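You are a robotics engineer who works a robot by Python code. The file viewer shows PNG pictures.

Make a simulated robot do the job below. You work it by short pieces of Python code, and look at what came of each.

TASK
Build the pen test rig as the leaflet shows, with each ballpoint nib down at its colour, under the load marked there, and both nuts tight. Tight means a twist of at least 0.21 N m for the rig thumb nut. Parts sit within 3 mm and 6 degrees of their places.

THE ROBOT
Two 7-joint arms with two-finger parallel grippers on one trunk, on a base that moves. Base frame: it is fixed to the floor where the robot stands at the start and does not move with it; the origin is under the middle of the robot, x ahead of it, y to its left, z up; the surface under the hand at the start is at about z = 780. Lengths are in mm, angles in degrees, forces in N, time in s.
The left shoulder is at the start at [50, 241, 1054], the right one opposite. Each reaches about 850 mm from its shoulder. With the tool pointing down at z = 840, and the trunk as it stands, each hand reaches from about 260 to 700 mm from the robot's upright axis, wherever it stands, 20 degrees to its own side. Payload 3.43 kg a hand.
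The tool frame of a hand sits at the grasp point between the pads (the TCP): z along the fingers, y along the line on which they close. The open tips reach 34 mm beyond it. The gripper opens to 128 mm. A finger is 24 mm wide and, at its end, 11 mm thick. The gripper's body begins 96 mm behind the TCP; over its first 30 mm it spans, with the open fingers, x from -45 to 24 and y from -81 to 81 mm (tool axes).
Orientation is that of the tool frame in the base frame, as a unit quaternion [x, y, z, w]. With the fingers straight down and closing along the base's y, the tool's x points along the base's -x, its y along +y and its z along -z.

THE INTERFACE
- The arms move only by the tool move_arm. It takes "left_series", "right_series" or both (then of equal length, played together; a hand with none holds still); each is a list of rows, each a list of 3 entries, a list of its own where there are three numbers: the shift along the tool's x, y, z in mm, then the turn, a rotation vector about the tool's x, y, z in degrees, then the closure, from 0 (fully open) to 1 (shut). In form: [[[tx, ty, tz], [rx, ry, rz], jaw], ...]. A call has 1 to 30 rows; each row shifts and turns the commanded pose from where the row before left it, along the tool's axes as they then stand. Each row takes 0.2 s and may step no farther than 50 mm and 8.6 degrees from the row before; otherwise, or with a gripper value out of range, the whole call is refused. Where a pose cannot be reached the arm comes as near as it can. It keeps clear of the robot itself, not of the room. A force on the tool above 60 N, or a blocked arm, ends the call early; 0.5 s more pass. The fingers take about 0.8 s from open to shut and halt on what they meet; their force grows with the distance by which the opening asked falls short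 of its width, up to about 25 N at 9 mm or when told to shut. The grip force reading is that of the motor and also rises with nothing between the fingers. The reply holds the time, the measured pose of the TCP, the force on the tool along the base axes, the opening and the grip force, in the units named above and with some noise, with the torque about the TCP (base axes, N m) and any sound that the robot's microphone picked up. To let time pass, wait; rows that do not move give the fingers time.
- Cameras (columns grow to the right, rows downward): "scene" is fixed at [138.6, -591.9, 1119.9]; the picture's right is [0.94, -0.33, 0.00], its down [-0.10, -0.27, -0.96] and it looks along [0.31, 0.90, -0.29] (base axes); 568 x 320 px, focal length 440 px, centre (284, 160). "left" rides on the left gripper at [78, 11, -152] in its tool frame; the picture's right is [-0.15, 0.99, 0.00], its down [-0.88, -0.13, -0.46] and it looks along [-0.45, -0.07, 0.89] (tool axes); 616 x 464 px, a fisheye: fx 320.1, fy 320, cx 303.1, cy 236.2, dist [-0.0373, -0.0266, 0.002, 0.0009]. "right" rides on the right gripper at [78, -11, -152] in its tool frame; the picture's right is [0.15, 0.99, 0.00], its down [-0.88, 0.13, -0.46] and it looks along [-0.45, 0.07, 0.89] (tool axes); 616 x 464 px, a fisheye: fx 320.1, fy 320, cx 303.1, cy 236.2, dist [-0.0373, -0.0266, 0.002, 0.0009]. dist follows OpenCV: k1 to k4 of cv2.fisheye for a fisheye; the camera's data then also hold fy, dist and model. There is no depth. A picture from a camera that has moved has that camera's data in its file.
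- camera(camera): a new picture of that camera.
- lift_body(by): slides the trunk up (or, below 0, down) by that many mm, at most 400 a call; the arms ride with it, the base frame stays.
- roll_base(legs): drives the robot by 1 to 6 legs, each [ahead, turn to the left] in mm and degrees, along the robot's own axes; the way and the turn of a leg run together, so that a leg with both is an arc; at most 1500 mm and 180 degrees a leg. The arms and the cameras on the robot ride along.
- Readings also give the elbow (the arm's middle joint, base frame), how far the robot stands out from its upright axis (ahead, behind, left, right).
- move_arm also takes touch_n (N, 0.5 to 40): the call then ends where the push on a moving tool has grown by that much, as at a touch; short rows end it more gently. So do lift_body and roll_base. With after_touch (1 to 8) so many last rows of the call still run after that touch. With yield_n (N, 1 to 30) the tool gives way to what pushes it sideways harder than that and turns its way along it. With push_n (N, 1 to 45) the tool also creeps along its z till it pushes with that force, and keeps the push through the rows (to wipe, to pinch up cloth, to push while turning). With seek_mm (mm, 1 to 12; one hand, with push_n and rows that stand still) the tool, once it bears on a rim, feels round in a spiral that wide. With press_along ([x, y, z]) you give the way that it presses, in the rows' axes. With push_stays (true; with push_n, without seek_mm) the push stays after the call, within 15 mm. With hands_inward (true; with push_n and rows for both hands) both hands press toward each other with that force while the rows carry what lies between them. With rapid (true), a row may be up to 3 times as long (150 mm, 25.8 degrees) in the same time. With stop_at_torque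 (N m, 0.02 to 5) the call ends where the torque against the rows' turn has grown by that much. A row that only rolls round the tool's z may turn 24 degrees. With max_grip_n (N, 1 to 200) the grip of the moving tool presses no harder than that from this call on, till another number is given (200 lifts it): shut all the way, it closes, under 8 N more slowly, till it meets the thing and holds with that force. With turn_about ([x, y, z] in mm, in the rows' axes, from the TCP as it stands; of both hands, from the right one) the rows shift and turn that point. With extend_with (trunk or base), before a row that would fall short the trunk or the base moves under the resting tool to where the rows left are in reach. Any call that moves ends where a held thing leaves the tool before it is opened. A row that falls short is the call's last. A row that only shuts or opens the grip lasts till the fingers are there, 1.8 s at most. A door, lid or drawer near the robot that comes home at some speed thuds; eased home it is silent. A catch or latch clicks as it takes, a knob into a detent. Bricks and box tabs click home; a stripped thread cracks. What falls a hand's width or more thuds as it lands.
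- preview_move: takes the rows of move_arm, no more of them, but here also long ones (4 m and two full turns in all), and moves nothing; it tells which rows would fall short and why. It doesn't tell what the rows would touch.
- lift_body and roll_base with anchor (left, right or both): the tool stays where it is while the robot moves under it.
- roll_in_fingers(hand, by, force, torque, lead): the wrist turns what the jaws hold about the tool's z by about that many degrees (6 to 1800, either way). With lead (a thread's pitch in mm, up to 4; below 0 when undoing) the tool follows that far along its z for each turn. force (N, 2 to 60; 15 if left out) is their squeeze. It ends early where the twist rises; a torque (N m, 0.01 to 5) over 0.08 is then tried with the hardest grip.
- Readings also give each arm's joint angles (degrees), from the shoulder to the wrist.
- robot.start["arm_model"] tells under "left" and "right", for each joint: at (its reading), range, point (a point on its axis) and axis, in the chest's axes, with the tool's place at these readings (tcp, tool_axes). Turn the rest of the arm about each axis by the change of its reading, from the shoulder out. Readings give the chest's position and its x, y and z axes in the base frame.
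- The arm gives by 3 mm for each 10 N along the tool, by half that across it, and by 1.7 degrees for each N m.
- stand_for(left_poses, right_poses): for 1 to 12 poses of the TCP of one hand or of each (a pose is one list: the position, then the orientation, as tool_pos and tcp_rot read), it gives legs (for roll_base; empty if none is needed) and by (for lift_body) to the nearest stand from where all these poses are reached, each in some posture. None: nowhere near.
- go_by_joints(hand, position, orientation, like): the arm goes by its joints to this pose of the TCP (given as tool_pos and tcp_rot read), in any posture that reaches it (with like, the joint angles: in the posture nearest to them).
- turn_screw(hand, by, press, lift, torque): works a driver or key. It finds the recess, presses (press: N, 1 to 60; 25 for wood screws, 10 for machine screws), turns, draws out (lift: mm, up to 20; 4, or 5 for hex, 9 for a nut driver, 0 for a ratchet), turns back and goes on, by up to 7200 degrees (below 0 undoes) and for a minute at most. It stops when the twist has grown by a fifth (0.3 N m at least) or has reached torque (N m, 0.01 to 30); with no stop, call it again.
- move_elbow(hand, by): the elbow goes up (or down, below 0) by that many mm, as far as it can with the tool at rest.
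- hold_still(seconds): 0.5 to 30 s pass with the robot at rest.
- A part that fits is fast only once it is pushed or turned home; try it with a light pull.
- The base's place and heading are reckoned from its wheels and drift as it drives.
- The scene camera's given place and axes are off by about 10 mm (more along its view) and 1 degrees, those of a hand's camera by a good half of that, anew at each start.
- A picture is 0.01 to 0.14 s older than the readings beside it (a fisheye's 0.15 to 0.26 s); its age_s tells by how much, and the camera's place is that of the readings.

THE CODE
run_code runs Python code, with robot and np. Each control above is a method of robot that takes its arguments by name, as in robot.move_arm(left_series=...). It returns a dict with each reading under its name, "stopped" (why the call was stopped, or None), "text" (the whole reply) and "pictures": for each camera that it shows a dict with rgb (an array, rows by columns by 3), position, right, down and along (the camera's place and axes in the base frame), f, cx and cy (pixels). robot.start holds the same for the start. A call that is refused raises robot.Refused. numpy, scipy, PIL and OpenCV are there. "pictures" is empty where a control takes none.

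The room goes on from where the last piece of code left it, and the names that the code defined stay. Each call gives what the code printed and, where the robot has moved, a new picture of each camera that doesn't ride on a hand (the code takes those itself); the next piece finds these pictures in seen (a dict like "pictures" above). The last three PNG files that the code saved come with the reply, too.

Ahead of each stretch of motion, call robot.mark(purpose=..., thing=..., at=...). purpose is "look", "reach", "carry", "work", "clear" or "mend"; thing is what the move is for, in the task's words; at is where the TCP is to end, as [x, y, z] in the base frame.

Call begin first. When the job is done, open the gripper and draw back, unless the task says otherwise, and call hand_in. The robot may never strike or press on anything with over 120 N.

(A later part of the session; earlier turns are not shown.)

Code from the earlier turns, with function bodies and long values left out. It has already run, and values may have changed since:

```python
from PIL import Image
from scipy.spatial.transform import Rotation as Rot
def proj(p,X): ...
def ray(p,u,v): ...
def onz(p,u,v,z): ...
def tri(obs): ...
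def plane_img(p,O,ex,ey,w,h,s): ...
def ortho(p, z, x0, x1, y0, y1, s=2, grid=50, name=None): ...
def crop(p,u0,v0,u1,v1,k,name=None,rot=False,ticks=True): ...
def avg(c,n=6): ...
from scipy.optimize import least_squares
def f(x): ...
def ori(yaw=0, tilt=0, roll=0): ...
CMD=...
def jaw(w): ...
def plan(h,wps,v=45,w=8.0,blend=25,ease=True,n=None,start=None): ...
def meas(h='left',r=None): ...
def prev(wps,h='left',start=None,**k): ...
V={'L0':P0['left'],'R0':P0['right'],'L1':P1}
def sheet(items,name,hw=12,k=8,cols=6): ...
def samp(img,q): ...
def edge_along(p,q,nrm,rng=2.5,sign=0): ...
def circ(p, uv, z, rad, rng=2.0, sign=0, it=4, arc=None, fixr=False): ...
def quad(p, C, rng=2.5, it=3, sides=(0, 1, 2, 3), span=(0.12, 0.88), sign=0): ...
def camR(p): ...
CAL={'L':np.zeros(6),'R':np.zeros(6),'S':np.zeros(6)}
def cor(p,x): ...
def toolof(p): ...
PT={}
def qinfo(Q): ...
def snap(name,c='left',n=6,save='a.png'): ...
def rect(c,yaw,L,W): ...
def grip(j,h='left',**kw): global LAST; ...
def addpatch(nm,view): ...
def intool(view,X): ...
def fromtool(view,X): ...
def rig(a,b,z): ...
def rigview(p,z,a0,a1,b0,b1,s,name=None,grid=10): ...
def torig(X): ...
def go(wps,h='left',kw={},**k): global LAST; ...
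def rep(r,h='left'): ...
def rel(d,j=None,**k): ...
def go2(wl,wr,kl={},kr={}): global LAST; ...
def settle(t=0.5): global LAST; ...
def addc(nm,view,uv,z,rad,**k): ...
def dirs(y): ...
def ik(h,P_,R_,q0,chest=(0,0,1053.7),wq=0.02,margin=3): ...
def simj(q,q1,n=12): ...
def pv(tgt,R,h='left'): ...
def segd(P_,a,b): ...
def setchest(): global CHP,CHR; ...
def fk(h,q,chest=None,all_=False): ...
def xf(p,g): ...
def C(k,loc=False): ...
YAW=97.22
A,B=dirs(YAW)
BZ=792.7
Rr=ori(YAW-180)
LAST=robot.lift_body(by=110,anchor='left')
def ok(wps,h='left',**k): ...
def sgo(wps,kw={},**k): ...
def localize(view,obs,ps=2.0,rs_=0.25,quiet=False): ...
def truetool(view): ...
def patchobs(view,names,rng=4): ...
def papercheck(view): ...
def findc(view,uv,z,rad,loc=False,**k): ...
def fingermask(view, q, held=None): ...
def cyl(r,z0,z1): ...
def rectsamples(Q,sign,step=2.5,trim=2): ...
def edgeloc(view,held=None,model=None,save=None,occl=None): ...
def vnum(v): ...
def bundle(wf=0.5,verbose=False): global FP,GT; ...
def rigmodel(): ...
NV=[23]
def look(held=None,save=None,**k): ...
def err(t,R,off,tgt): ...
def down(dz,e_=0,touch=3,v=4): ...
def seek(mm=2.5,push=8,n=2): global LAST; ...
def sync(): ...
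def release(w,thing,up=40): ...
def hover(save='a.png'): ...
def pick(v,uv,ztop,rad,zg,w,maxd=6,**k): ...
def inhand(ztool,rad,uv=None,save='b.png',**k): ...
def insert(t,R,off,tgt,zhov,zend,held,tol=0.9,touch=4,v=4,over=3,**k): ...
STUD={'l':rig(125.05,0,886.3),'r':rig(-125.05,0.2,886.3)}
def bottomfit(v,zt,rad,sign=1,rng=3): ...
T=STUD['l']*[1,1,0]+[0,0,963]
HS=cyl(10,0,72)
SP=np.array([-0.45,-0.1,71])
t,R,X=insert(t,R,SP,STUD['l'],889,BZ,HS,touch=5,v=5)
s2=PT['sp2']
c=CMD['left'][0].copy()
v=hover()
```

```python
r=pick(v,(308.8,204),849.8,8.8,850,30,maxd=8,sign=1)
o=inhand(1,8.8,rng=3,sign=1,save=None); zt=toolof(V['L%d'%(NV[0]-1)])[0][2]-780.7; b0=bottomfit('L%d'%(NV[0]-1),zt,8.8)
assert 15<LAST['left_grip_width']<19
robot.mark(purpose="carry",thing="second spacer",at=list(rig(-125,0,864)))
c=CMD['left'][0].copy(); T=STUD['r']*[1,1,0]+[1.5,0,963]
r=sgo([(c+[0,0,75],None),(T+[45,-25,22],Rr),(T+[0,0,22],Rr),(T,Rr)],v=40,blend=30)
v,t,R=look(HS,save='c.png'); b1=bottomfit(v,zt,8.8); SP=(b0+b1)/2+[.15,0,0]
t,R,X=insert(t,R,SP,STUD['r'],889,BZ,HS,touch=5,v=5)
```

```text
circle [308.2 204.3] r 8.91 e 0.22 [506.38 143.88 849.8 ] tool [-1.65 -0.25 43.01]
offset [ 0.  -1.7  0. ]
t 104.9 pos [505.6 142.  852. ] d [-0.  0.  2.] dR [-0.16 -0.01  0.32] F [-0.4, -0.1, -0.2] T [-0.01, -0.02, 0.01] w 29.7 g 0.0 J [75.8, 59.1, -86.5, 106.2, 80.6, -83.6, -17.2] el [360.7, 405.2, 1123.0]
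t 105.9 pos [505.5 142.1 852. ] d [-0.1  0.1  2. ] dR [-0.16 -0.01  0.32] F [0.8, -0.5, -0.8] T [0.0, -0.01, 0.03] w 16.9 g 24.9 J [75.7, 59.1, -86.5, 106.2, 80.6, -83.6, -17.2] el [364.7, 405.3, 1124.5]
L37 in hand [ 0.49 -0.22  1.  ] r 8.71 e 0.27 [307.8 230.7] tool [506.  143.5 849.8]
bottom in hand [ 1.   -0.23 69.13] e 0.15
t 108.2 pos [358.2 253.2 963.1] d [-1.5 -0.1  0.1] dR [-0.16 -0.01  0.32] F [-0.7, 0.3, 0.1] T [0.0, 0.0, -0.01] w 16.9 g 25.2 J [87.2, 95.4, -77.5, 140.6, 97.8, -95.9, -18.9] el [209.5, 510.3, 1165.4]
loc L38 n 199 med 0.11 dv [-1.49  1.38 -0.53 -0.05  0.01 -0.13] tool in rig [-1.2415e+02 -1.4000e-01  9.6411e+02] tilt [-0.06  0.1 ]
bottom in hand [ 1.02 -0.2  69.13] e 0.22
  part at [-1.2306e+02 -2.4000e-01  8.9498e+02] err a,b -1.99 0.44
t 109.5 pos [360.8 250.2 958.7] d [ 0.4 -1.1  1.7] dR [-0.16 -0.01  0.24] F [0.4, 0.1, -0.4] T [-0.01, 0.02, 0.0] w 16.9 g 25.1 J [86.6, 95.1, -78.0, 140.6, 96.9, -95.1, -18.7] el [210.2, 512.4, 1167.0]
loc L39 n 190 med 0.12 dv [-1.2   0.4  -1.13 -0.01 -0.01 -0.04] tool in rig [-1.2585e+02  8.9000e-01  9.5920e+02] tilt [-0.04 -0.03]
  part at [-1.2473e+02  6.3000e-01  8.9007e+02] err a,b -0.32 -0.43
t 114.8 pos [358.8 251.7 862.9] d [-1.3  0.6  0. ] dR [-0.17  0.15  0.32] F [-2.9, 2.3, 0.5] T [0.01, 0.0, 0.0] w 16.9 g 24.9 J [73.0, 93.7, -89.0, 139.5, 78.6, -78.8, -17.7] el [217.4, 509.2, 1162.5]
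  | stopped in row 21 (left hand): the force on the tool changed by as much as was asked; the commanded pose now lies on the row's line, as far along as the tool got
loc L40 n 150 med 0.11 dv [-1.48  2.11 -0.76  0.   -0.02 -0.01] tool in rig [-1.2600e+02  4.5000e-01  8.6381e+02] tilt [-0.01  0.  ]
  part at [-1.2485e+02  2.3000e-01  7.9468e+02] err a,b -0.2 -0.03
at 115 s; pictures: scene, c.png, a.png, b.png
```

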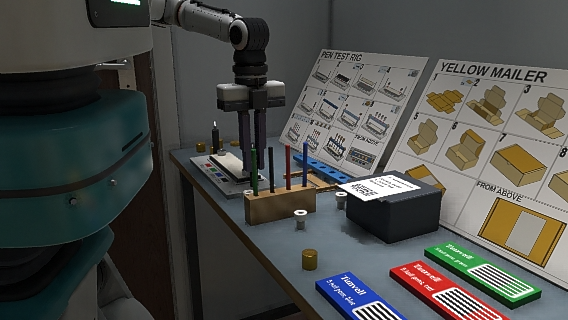

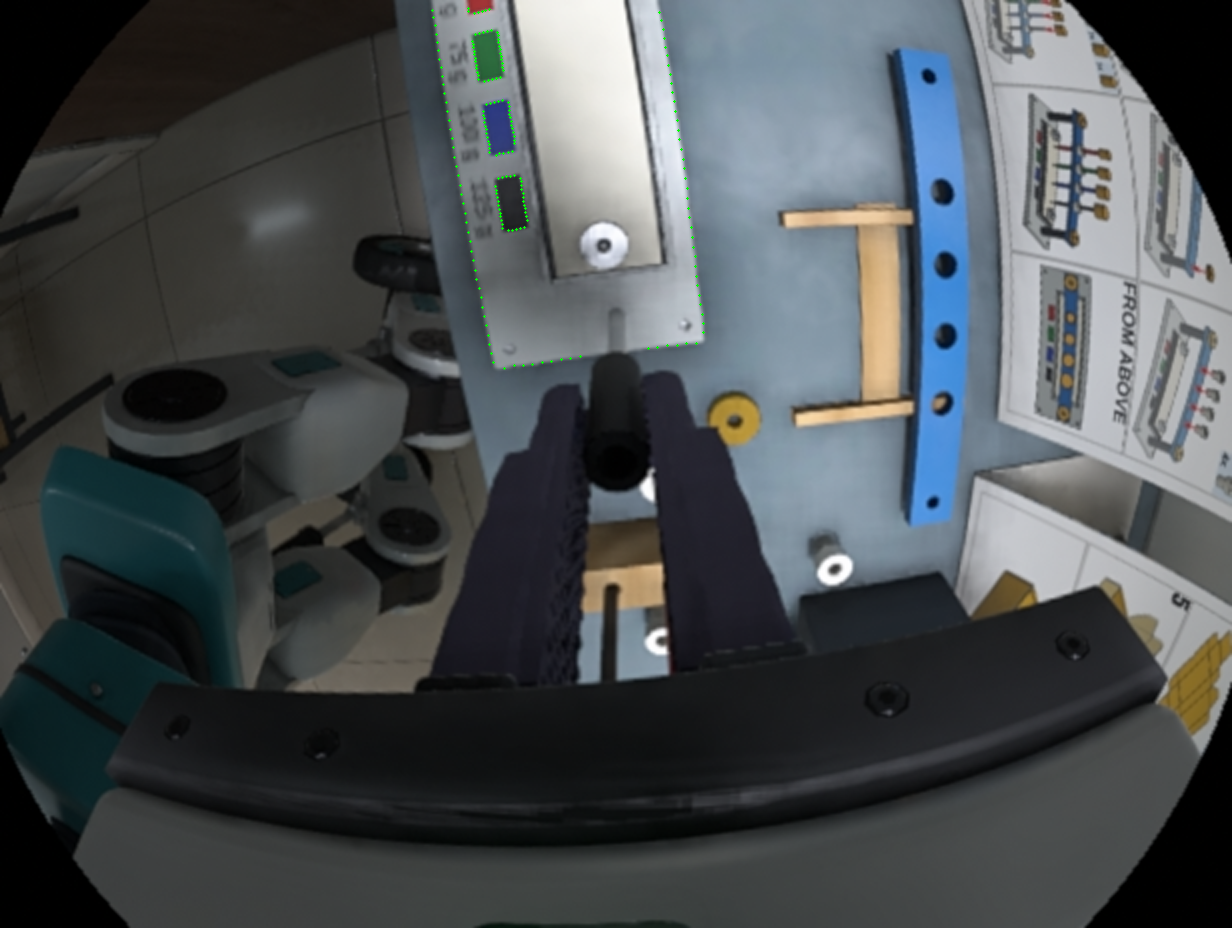

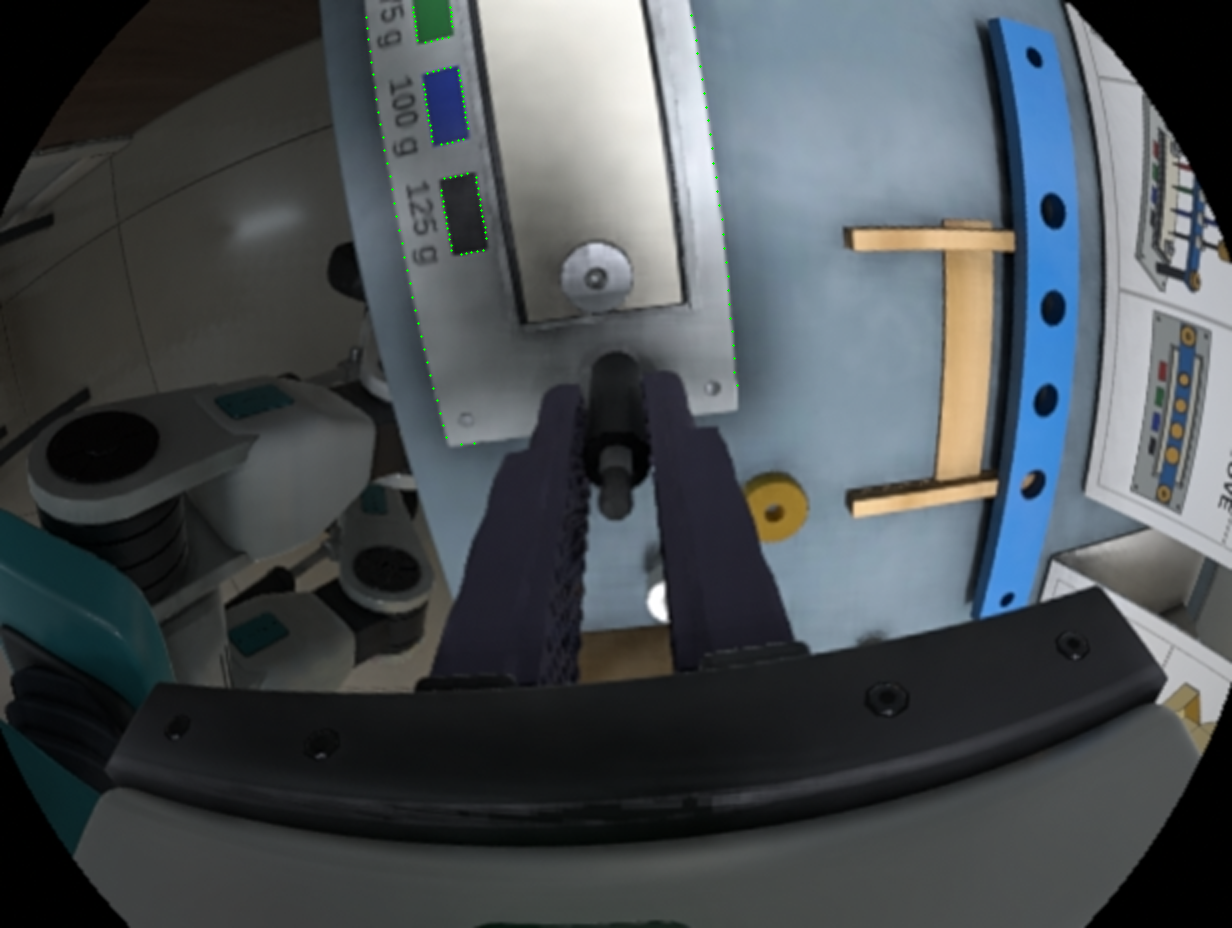

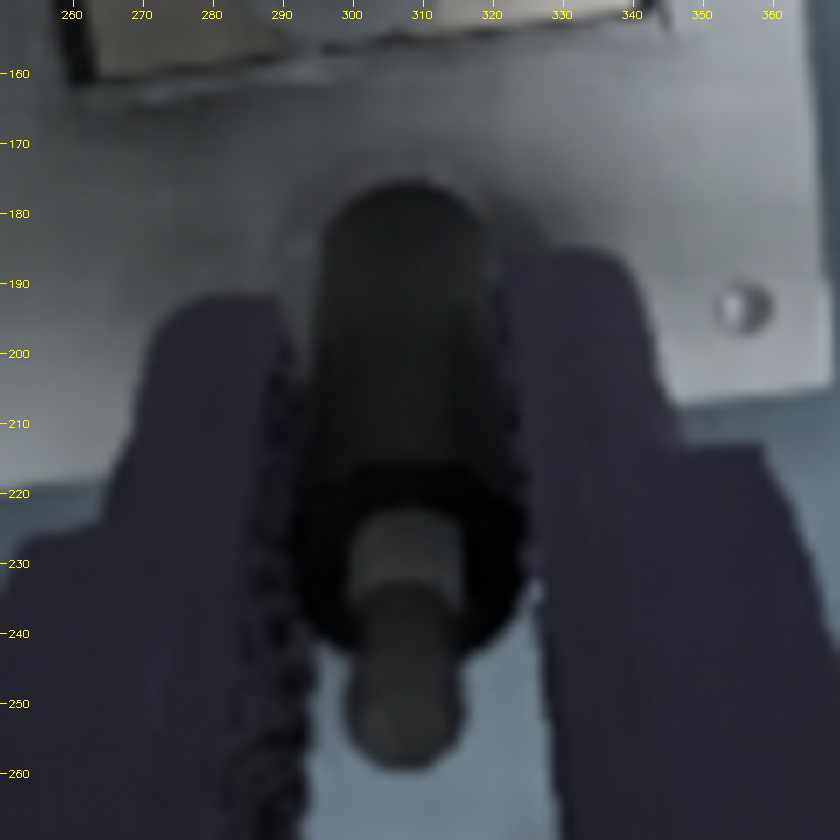

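```python
p=C('L38',True); H=[]
for uv,rad in [((464.3,37.5),4.5),((470.8,95.5),7.2),((472.6,132),7.2),((472.6,168),7.2),((470.8,201.5),7.2),((466.5,251),4.5)]:
    q_,r_,e_=circ(p,uv,801.6,rad,sign=1); H.append(onz(p,*q_,801.6)); print(H[-1].round(1),round(r_,2))
BC=(H[0]+H[5])/2; d=H[0]-H[5]; BY=np.degrees(np.arctan2(d[1],d[0])); ba,bb=dirs(BY); print(BC,BY,[(round((h-BC)@ba,1),round((h-BC)@bb,1)) for h in H])
release(34,"second spacer",70); c=CMD['left'][0].copy(); G=BC+6*ba
robot.mark(purpose="reach",thing="bridge",at=[G[0],G[1],823])
Rb=ori(BY-180)
r=sgo([(c+[0,0,80],None),([G[0],G[1],935],Rb,jaw(50)),([G[0],G[1],855],Rb)],v=40,blend=25)
v=hover()
```

```text
[519.9 395.2 801.6] 4.26
[528.1 330.6 801.6] 7.31
[533.1 290.8 801.6] 7.28
[538.4 251.  801.6] 7.3
[543.1 211.4 801.6] 7.33
[551.5 146.7 801.6] 4.02
[535.69478235 270.93715163 801.6       ] 97.2343935698751 [(np.float64(125.3), np.float64(-0.0)), (np.float64(60.2), np.float64(-0.0)), (np.float64(20.1), np.float64(-0.1)), (np.float64(-20.1), np.float64(0.2)), (np.float64(-60.0), np.float64(-0.1)), (np.float64(-125.3), np.float64(-0.0))]
t 115.9 pos [361.4 250.7 862.5] d [ 1.3 -0.4 -0.4] dR [-0.25  0.07  0.32] F [-0.1, 0.0, -0.2] T [0.04, 0.0, 0.01] w 33.6 g 0.0 J [73.0, 93.6, -88.9, 139.3, 78.6, -78.8, -17.7] el [217.4, 512.3, 1158.9]
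t 118.3 pos [535.9 276.9 854. ] d [ 1.  0. -1.] dR [-0.16 -0.01  0.15] F [0.2, -0.7, 0.0] T [0.03, 0.01, 0.01] w 49.6 g 0.0 J [74.8, 75.2, -84.3, 100.0, 84.7, -81.7, -39.7] el [303.3, 465.5, 1136.7]
L41 [535.8 278.5 855. ]
at 119 s; pictures: scene, a.png
```

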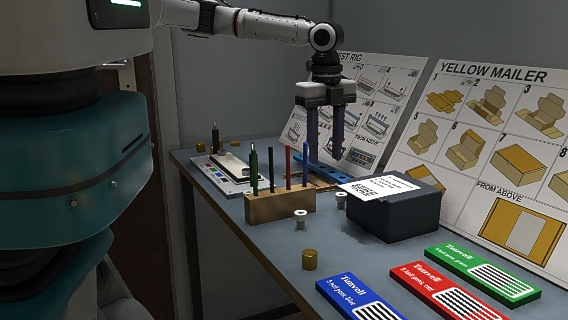

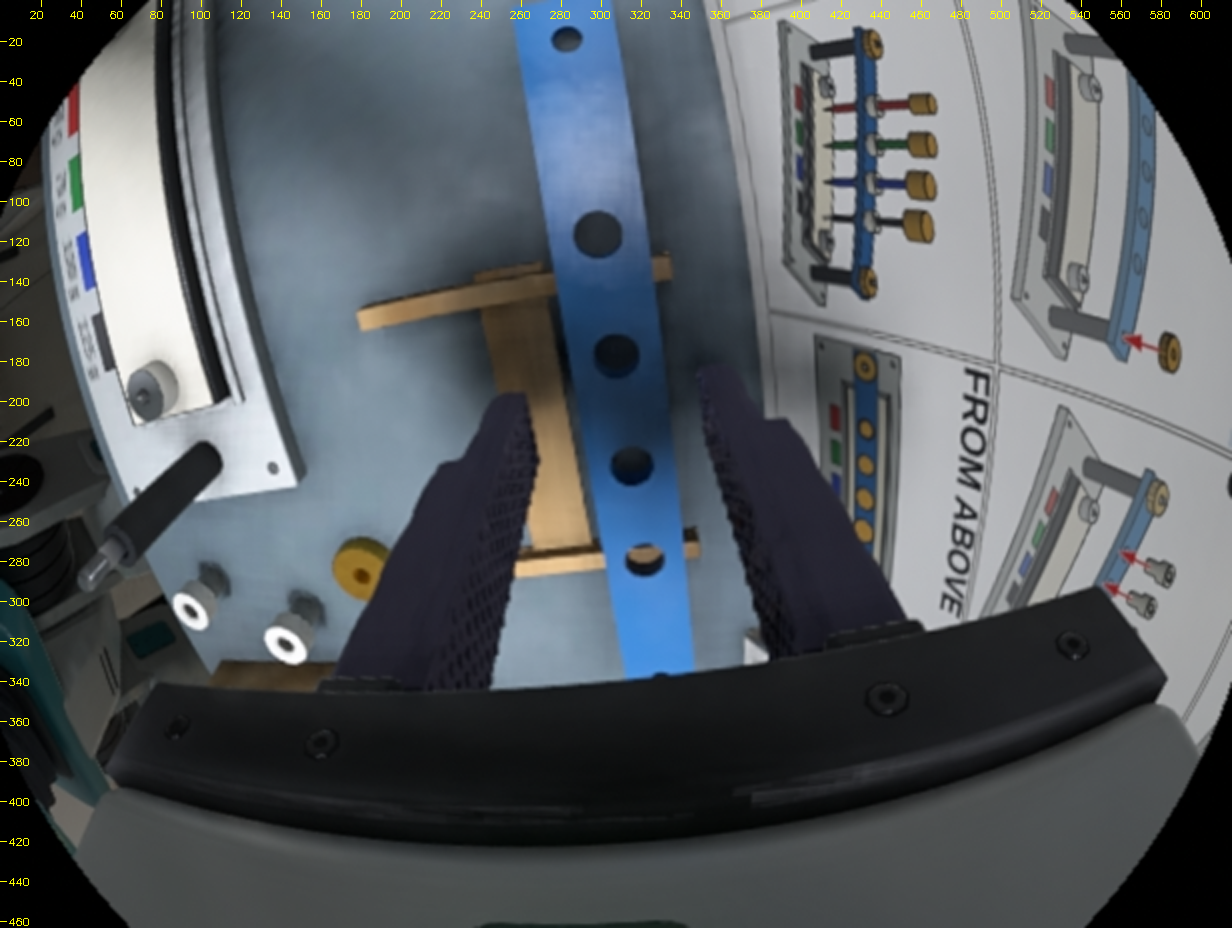

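```python
p=C(v); t,R=toolof(V[v]); H=[]
for uv,rad in [((283.3,19),4.5),((298.8,116.3),7.2),((308,177),7.2),((315.8,232.3),7.2)]:
    q_,r_,e_=circ(p,uv,801.6,rad); H.append(onz(p,*q_,801.6)); print(intool(v,H[-1]).round(2),round(r_,2),round(e_,2))
mid=(H[2]+H[3])/2; d=mid+6*ba-t; d[2]=0; print(d); assert np.linalg.norm(d)<5
c=CMD['left'][0]+d; c[2]=823.3
r=go([(c+[0,0,14],None,jaw(44)),(c,None)],v=15,blend=5); r=grip(1.0)
def bridgefit(v,guess):
    p=cor(V[v],CAL['L']); t,R=toolof(V[v]); ss=[125,60,20,-20,-60]; obs=[]
    def pts(x,s): return np.array([x[0]+s,x[1]+s*np.radians(x[3]),x[2]+s*np.radians(x[4])])
    for s in ss:
        X=t+R.apply(pts(guess,s)); q0=proj(p,X)
        if q0[1]<9: continue
        q_,r_,e_=circ(p,q0,X[2],4.5 if s==125 else 7.3,rng=3); obs.append((s,q_)); print('  hole',s,q_.round(1),round(r_,2),round(e_,2))
    f=lambda x:np.r_[np.concatenate([proj(p,t+R.apply(pts(x,s)))-q for s,q in obs])/.2,(x[4]-guess[4])/.3,(x[2]-guess[2])/1.]
    s_=least_squares(f,guess,loss='soft_l1'); print('bridge in tool',s_.x.round(2),s_.fun.round(1)); return s_.x
v='L%d'%NV[0]; NV[0]+=1; snap(v); t,R=toolof(V[v]); print(t); BR=bridgefit(v,np.array([-6,0,t[2]-801.6,0,0.]))
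```

```text
[117.65   1.92  53.26] 4.61 0.05
[52.65  1.67 53.36] 7.58 0.09
[12.62  1.49 53.43] 7.54 0.16
[-27.37   1.29  53.5 ] 7.49 0.12
[ 1.73306494 -1.25137289  0.        ]
t 119.9 pos [536.6 274.7 823. ] d [-0.1 -0.9 -0.3] dR [-0.16 -0.01  0.15] F [-0.4, 0.8, -0.6] T [-0.01, -0.02, 0.01] w 44.1 g 0.0 J [70.7, 73.3, -86.1, 97.5, 82.6, -76.2, -39.8] el [312.2, 461.1, 1130.8]
t 120.9 pos [536.4 274.8 823. ] d [-0.3 -0.8 -0.3] dR [-0.24 -0.1   0.15] F [-0.7, -1.4, -0.2] T [-0.02, -0.03, -0.02] w 29.7 g 25.1 J [70.7, 73.4, -86.1, 97.6, 82.6, -76.2, -39.8] el [307.9, 457.0, 1132.5]
[536.0208856  276.09910098 822.70041601]
  hole 60 [293.6 120.8] 7.61 0.06
  hole 20 [304.6 192.5] 7.59 0.15
  hole -20 [313.9 254.8] 7.52 0.08
  hole -60 [321.3 305.6] 7.44 0.11
bridge in tool [-6.04 -0.16 21.47  0.27 -0.06] [-0.   0.1  0.1 -0.3 -0.1  0.2  0.   0.  -0.2  0.4]
at 121 s; pictures: scene, a.png
```

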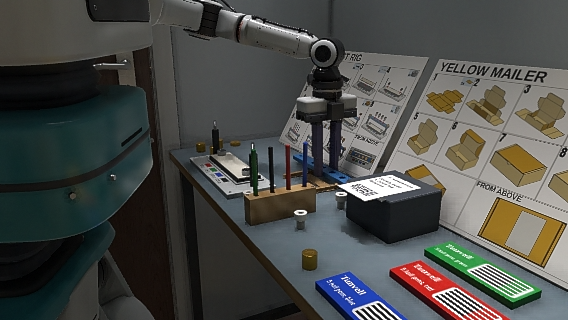

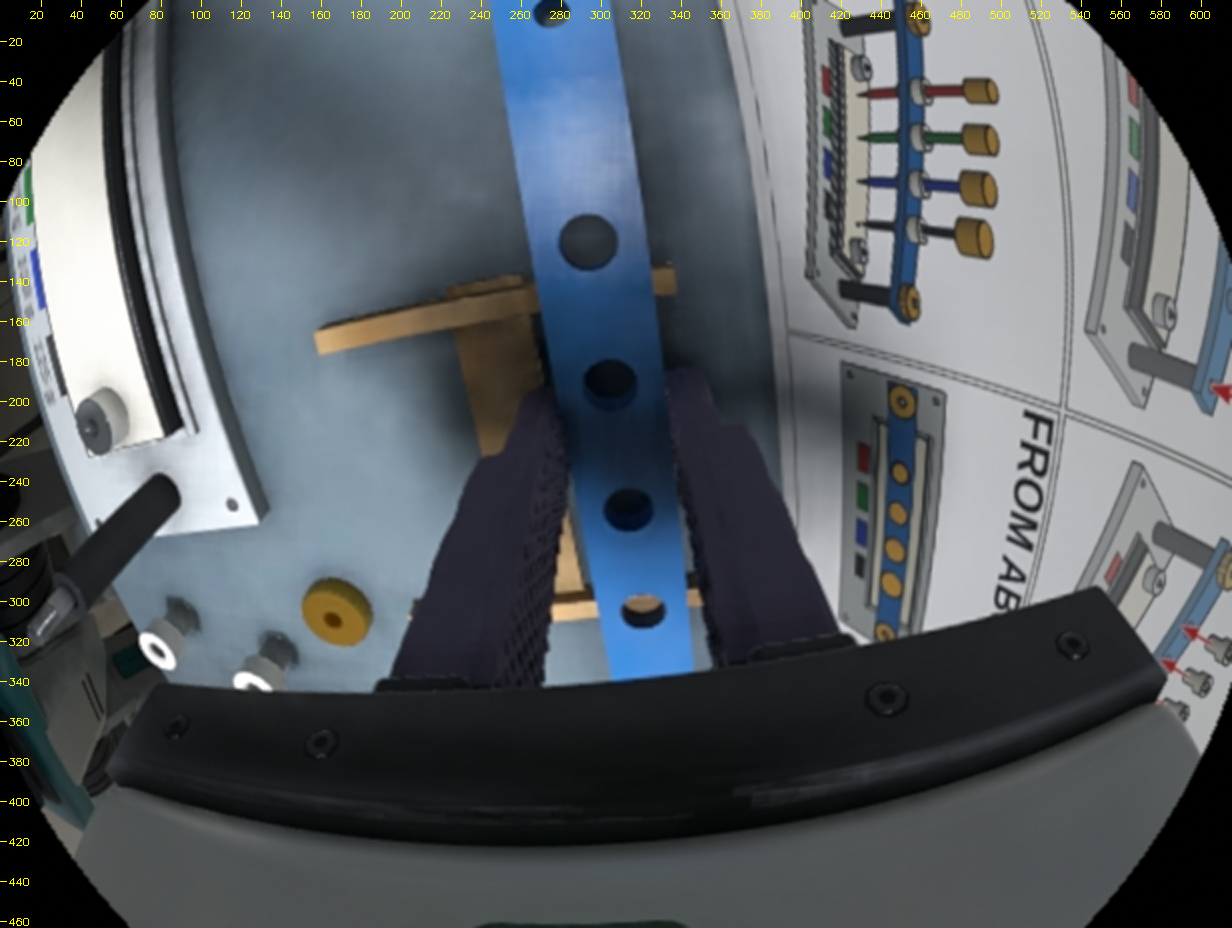

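```python
robot.mark(purpose="carry",thing="bridge",at=list(rig(6,0,896)))
c=CMD['left'][0].copy(); T=rig(6.0,0.2,925.5); Rb=ori(YAW-180+0.15)
r=sgo([(c+[-3,0,70],None),(c+[-40,25,125],None),(T+[0,0,24],Rb),(T,Rb)],v=36,blend=28)
HB=np.array([[x,y,z] for x in (-150,140) for y in (-17,17) for z in (20,34)])
def occB(p,X):
    t,R=toolof(V[OCV[0]]); o=R.inv().apply(cor(V[OCV[0]],CAL['L'])['position']-t); Y=R.inv().apply(X-t); k=np.ones(len(X),bool)
    for z in (20,34):
        Z=o+(Y-o)*((z-o[2])/(Y[:,2]-o[2]))[:,None]; k&=np.abs(Z[:,1])>19
    return k
OCV=['']
def lookB(save='a.png'):
    global BR
    OCV[0]='L%d'%NV[0]; v,t,R=look(None,save=save,occl=occB); BR=bridgefit(v,BR); E=[]
    for s,k in [(125,'l'),(-125,'r')]:
        X=t+R.apply([BR[0]+s,BR[1]+s*np.radians(BR[3]),BR[2]+12+s*np.radians(BR[4])]); E.append(STUD[k]-X); print(k,torig(X),'err',round(E[-1]@A,2),round(E[-1]@B,2))
    e_=(E[0]+E[1])/2; dz=-e_[2]; e_[2]=0; dy=-np.degrees(((E[0]-E[1])@B)/250); print('shift',e_.round(2),'yaw',round(dy,2),'gap',round(dz,1)); return v,e_,dy,dz
v,e_,dy,dz=lookB()
```

```text
t 123.6 pos [342.  382.6 925.3] d [ 0.3 -0.7 -0.2] dR [-0.16 -0.01  0.01] F [-0.6, -0.2, -2.4] T [0.01, -0.01, 0.01] w 29.7 g 24.9 J [82.3, 120.7, -87.0, 133.5, 90.4, -84.6, -51.8] el [74.4, 520.8, 1190.0]
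loc L43 n 122 med 0.11 dv [-2.81  0.63 -0.5   0.05 -0.05 -0.01] tool in rig [  7.2   -1.51 925.61] tilt [-0.02  0.04]
  hole 60 [293.8 120.8] 7.64 0.24
  hole 20 [304.5 192.4] 7.87 0.09
  hole -20 [313.9 254.6] 7.67 0.22
  hole -60 [321.2 305.6] 7.46 0.19
bridge in tool [-6.070e+00 -1.700e-01  2.166e+01  3.200e-01  2.000e-02] [-0.3 -0.1  0.5 -0.2  0.   0.8 -0.2 -0.4  0.3  0.2]
l [126.12  -1.37 891.85] err -1.07 1.37
r [-123.88   -1.89  892.05] err -1.17 2.09
shift [ 1.86 -0.89  0.  ] yaw 0.16 gap 5.6
at 124 s; pictures: scene, a.png
```

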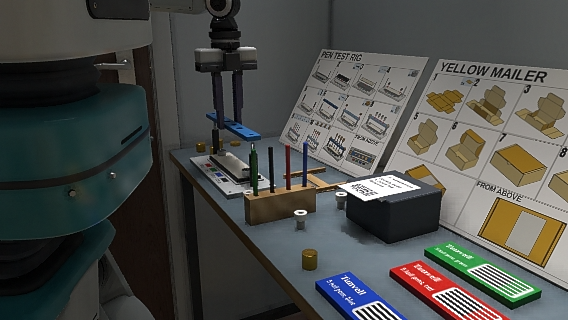

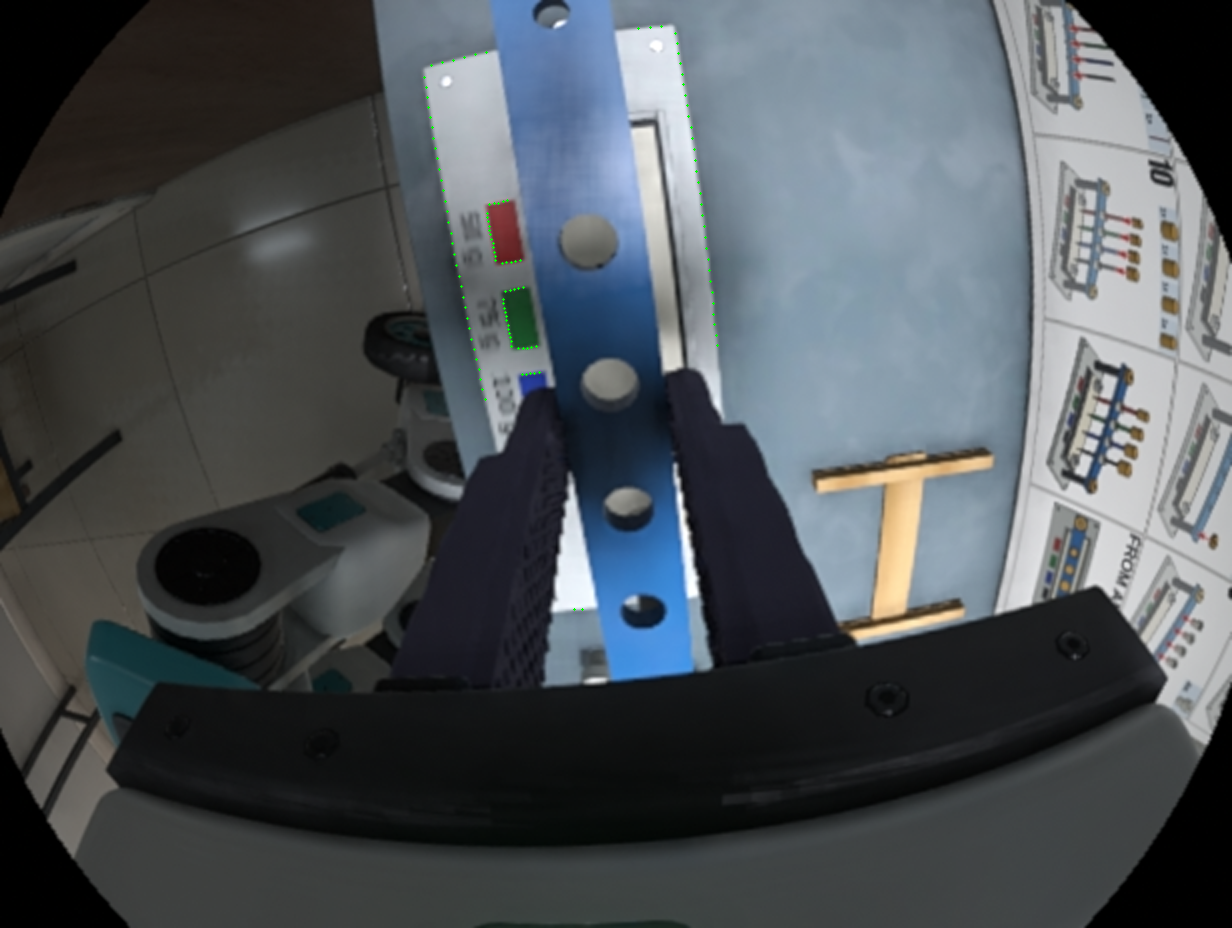

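```python
Rn=Rot.from_euler('z',dy,degrees=True)*CMD['left'][1]
r=go([(CMD['left'][0]+e_*.85-[0,0,3.3],Rn)],n=3,ease=False)
v,e_,dy,dz=lookB(None)
if np.linalg.norm(e_)<1.5:
    CMDr=Rot.from_euler('z',dy,degrees=True)*CMD['left'][1]; c=CMD['left'][0]+e_*.75
    r=go([(c-[0,0,1.2],CMDr),(c-[0,0,dz+23.6+3],None)],v=3,blend=0,ease=False,kw=dict(touch_n=4.5))
    v,e_,dy,dz=lookB()
```

```text
t 125.0 pos [344.4 383.5 921.9] d [ 1.1  1.  -0.3] dR [-0.16 -0.01 -0.15] F [0.2, 0.7, -2.0] T [0.03, 0.01, 0.01] w 29.7 g 24.9 J [82.0, 120.1, -87.4, 133.2, 90.0, -84.0, -51.6] el [77.5, 520.6, 1188.8]
loc L44 n 146 med 0.13 dv [-2.51  0.39 -0.73  0.02 -0.02 -0.08] tool in rig [6.240e+00 8.300e-01 9.224e+02] tilt [-0.01  0.01]
  hole 60 [294.6 120.4] 7.34 0.29
  hole 20 [304.6 192.4] 7.87 0.08
  hole -20 [313.9 254.6] 7.67 0.22
  hole -60 [321.3 305.7] 7.44 0.24
bridge in tool [-5.930e+00 -1.000e-02  2.143e+01  5.400e-01  4.000e-02] [-0.9  0.3  2.2 -1.   0.5  0.8 -1.  -0.2  0.1 -0.2]
l [125.31   1.54 888.84] err -0.26 -1.54
r [-1.2470e+02  1.4000e-01  8.8909e+02] err -0.35 0.06
shift [-0.7  -0.39  0.  ] yaw 0.37 gap 2.7
t 127.7 pos [342.7 381.8 904. ] d [-0.1 -0.4  0. ] dR [ 0.   0.  -0.2] F [-0.3, 0.1, -2.5] T [0.01, -0.02, -0.01] w 29.7 g 24.8 J [80.4, 119.5, -90.4, 133.1, 87.6, -80.3, -50.5] el [80.6, 516.3, 1192.7]
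  | stopped in row 8 (left hand): the force on the tool changed by as much as was asked; the commanded pose now lies on the row's line, as far along as the tool got
loc L45 n 141 med 0.13 dv [-2.03  1.33 -0.64  0.04  0.   -0.05] tool in rig [5.280e+00 4.100e-01 9.048e+02] tilt [-0.04 -0.07]
  hole 60 [293.6 120.8] 7.67 0.16
  hole 20 [304.4 192.4] 7.86 0.09
  hole -20 [313.8 254.6] 7.69 0.2
  hole -60 [321.3 305.7] 7.44 0.16
bridge in tool [-6.02 -0.21 21.6   0.27  0.07] [-0.2  0.1  0.2 -0.5  0.2  1.  -0.2 -0.4  0.1  0.2]
l [ 1.2423e+02 -6.6000e-01  8.7096e+02] err 0.82 0.66
r [-125.76    1.13  871.44] err 0.71 -0.93
shift [-0.23  0.74  0.  ] yaw -0.37 gap -15.1
at 128 s; pictures: scene, a.png
```

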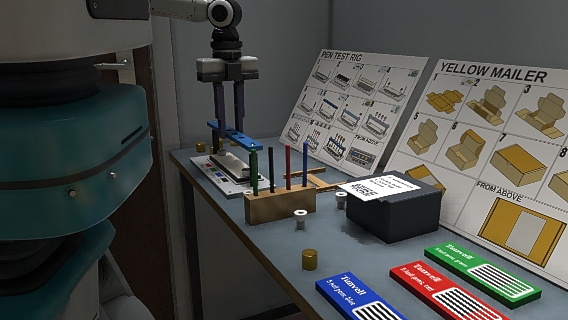

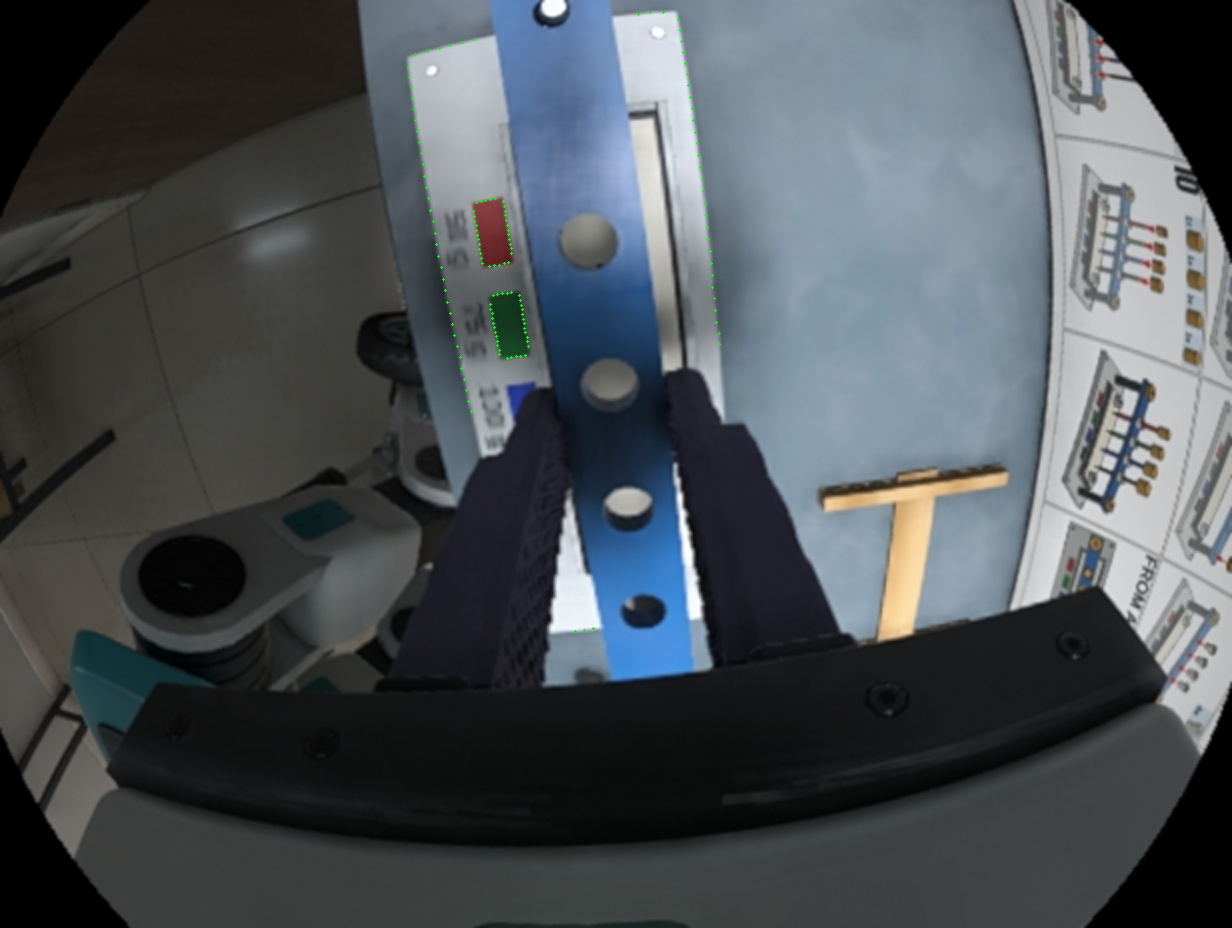

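```python
Rn=Rot.from_euler('z',dy,degrees=True)*CMD['left'][1]; c=CMD['left'][0]+e_*.7
r=go([(c-[0,0,1.5],Rn),(c-[0,0,13],None)],v=3,blend=0,ease=False,kw=dict(touch_n=8))
v,e_,dy,dz=lookB(); snap('S7','scene',save=None); crop(V['S7'],190,110,280,200,12,'b.png');
```

```text
t 129.5 pos [341.8 383.3 899.4] d [-0.8  0.6  0. ] dR [ 0.33 -0.14 -0.15] F [0.3, -0.3, 0.8] T [0.07, 0.02, -0.03] w 29.7 g 25.0 J [79.7, 119.4, -91.1, 133.2, 86.5, -79.4, -50.5] el [82.4, 520.7, 1193.7]
  | stopped in row 4 (left hand): the force on the tool changed by as much as was asked; the commanded pose now lies on the row's line, as far along as the tool got
loc L46 n 142 med 0.11 dv [-2.65  0.42  1.16  0.01 -0.03 -0.02] tool in rig [ 6.1700e+00 -2.6000e-01  8.9997e+02] tilt [0.39 0.06]
  hole 60 [293.5 119.7] 7.11 0.22
  hole 20 [304.6 192.8] 7.8 0.11
  hole -20 [314.  253.9] 7.55 0.2
  hole -60 [321.5 303.7] 7.23 0.13
bridge in tool [-5.390e+00 -2.000e-02  2.125e+01  2.200e-01 -1.240e+00] [-0.2  1.2  0.2 -5.7  0.3 -0.5 -0.3  1.2 -4.4 -0.4]
l [ 1.2599e+02 -4.9000e-01  8.7026e+02] err -0.94 0.49
r [-1.2397e+02  5.0000e-02  8.6313e+02] err -1.08 0.15
shift [ 0.44 -0.96  0.  ] yaw -0.08 gap -19.6
at 130 s; pictures: scene, a.png, b.png
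```

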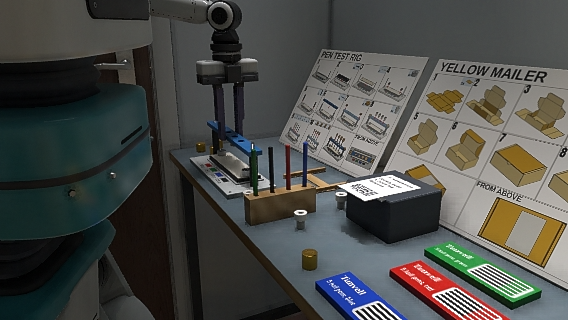

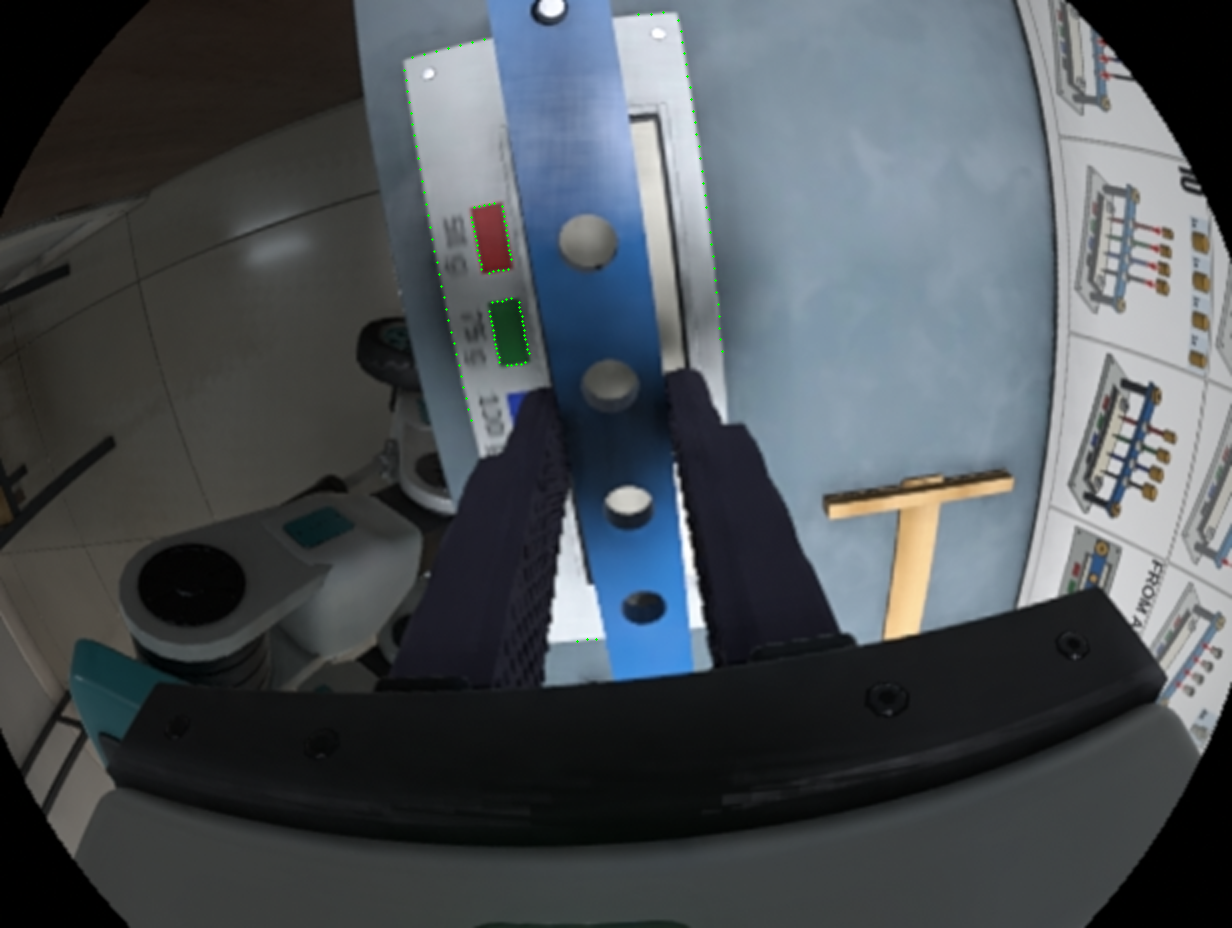

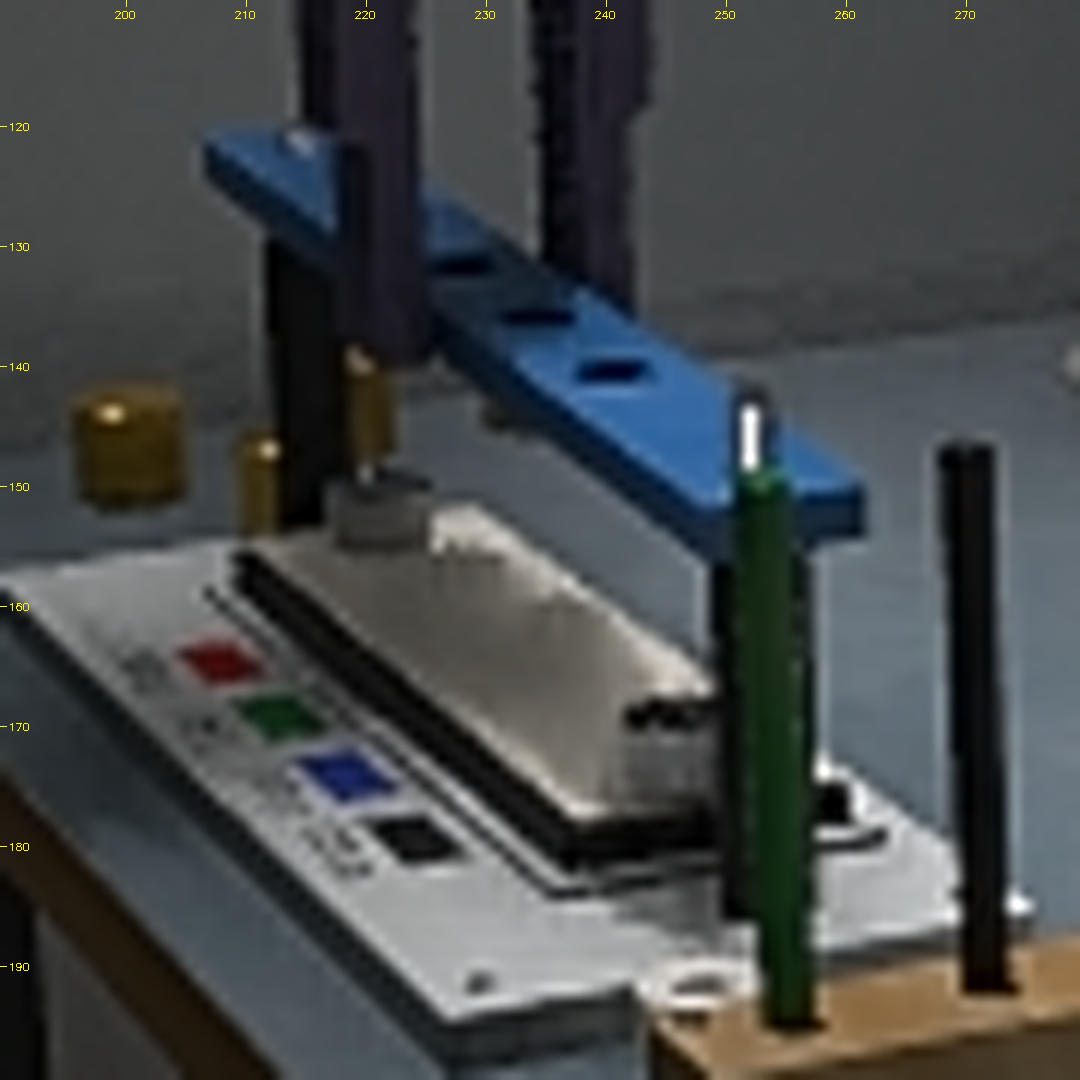

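```python
a=crop(V['L45'],255,0,295,24,16); b=crop(V['L46'],255,0,295,24,16); c_=crop(V['L43'],255,0,295,24,16); d_=crop(V['L42'],255,0,295,24,16)
Image.fromarray(np.vstack([np.hstack([a,b]),np.hstack([c_,d_])])).save('a.png')
p=C('L46',True)
for z in [882,886.3]: print(z,proj(p,rig(125.05,0,z)),proj(p,rig(126.05,0,z)),proj(p,rig(125.05,1,z)))
a=crop(V['L41'],30,240,90,305,10); b=crop(V['L20'],25,255,85,320,10); Image.fromarray(np.hstack([a,b])).save('b.png')
```

```text
882 [275.82854421   4.92126974] [275.5677422    3.32896741] [277.80718983   4.60154923]
886.3 [275.01958944   2.90504235] [274.75376809   1.28209711] [277.04912634   2.57498191]
at 130 s; pictures: a.png, b.png
```

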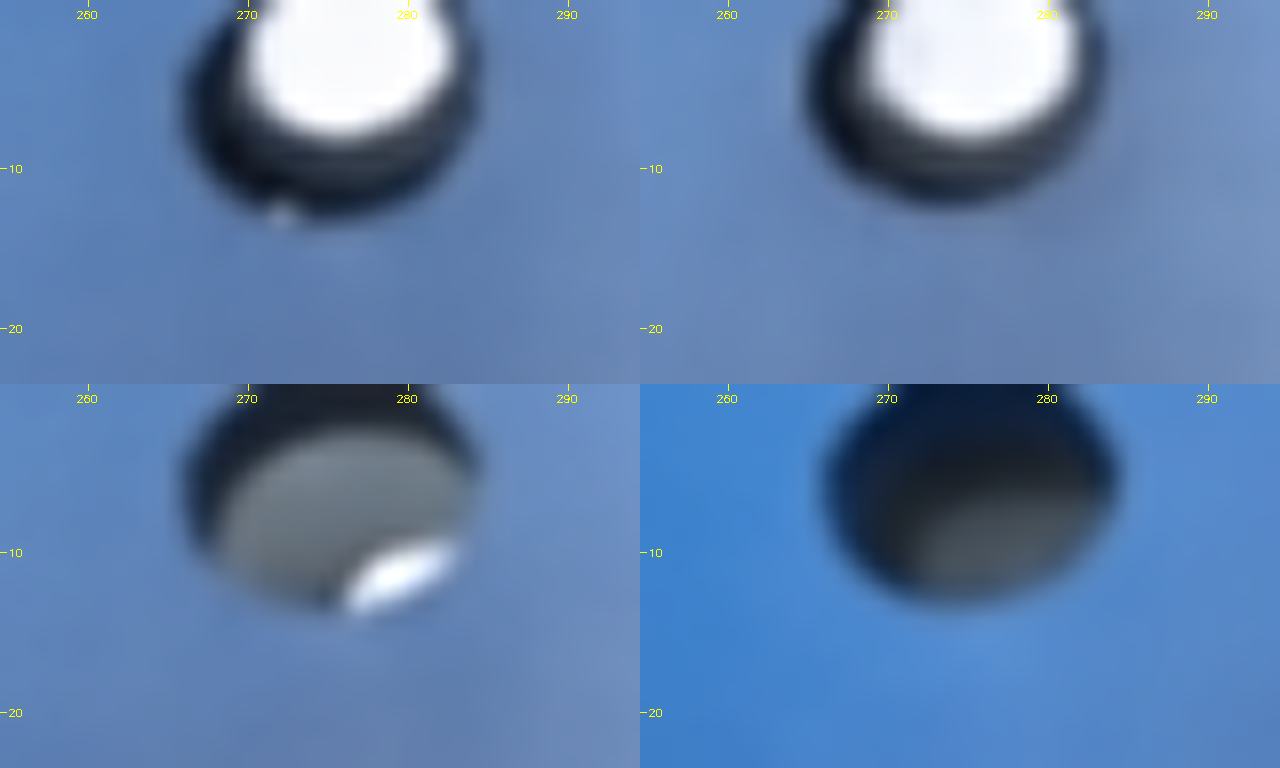

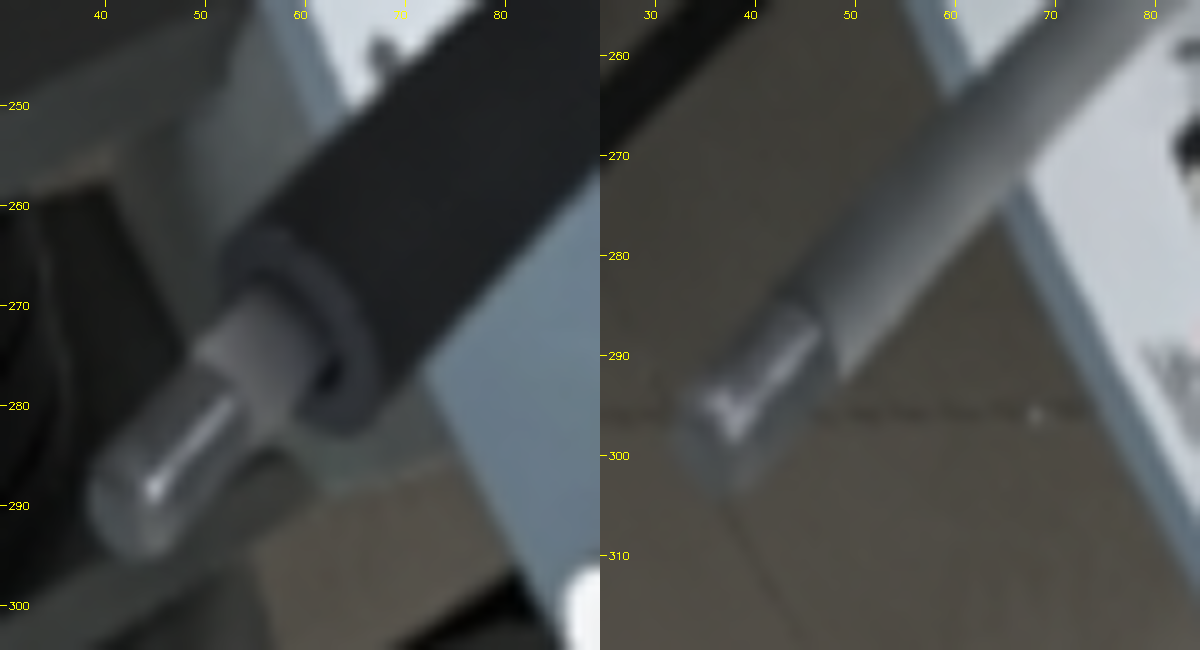

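```python
robot.mark(purpose="work",thing="bridge",at=list(rig(6,0,896)))
Rn=Rot.from_euler('z',-0.3,degrees=True)*CMD['left'][1]; c=CMD['left'][0]+0.9*B
r=go([(c,Rn)],n=8,ease=False,kw=dict(push_n=8))
CMD['left'][0][2]=LAST['left_tool_pos'][2]
v,e_,dy,dz=lookB(); snap('S7','scene',save=None); crop(V['S7'],190,110,280,200,12,'b.png');
```

```text
t 131.8 pos [342.  383.4 899.4] d [-1.5  0.5  0. ] dR [0.15 0.17 0.15] F [0.0, 0.2, 3.7] T [0.19, 0.01, 0.01] w 29.7 g 25.2 J [79.6, 119.3, -91.0, 132.9, 86.8, -79.3, -50.7] el [83.2, 521.7, 1193.2]
loc L47 n 140 med 0.12 dv [-1.48  1.47 -0.07 -0.01 -0.03 -0.07] tool in rig [ 6.2400e+00 -2.2000e-01  9.0001e+02] tilt [ 0.27 -0.  ]
  hole 60 [293.4 119.7] 7.02 0.21
  hole 20 [304.6 192.9] 7.76 0.13
  hole -20 [314.  253.9] 7.55 0.22
  hole -60 [321.5 303.4] 7.24 0.14
bridge in tool [-5.29 -0.   20.85  0.22 -1.82] [-0.2  1.1  0.2 -5.2  0.2 -0.3 -0.2  0.9 -1.9 -0.4]
l [ 1.2609e+02 -4.5000e-01  8.7170e+02] err -1.04 0.45
r [-1.2387e+02  6.0000e-02  8.6257e+02] err -1.18 0.14
shift [ 0.43 -1.06  0.  ] yaw -0.07 gap -19.2
at 132 s; pictures: scene, a.png, b.png
```

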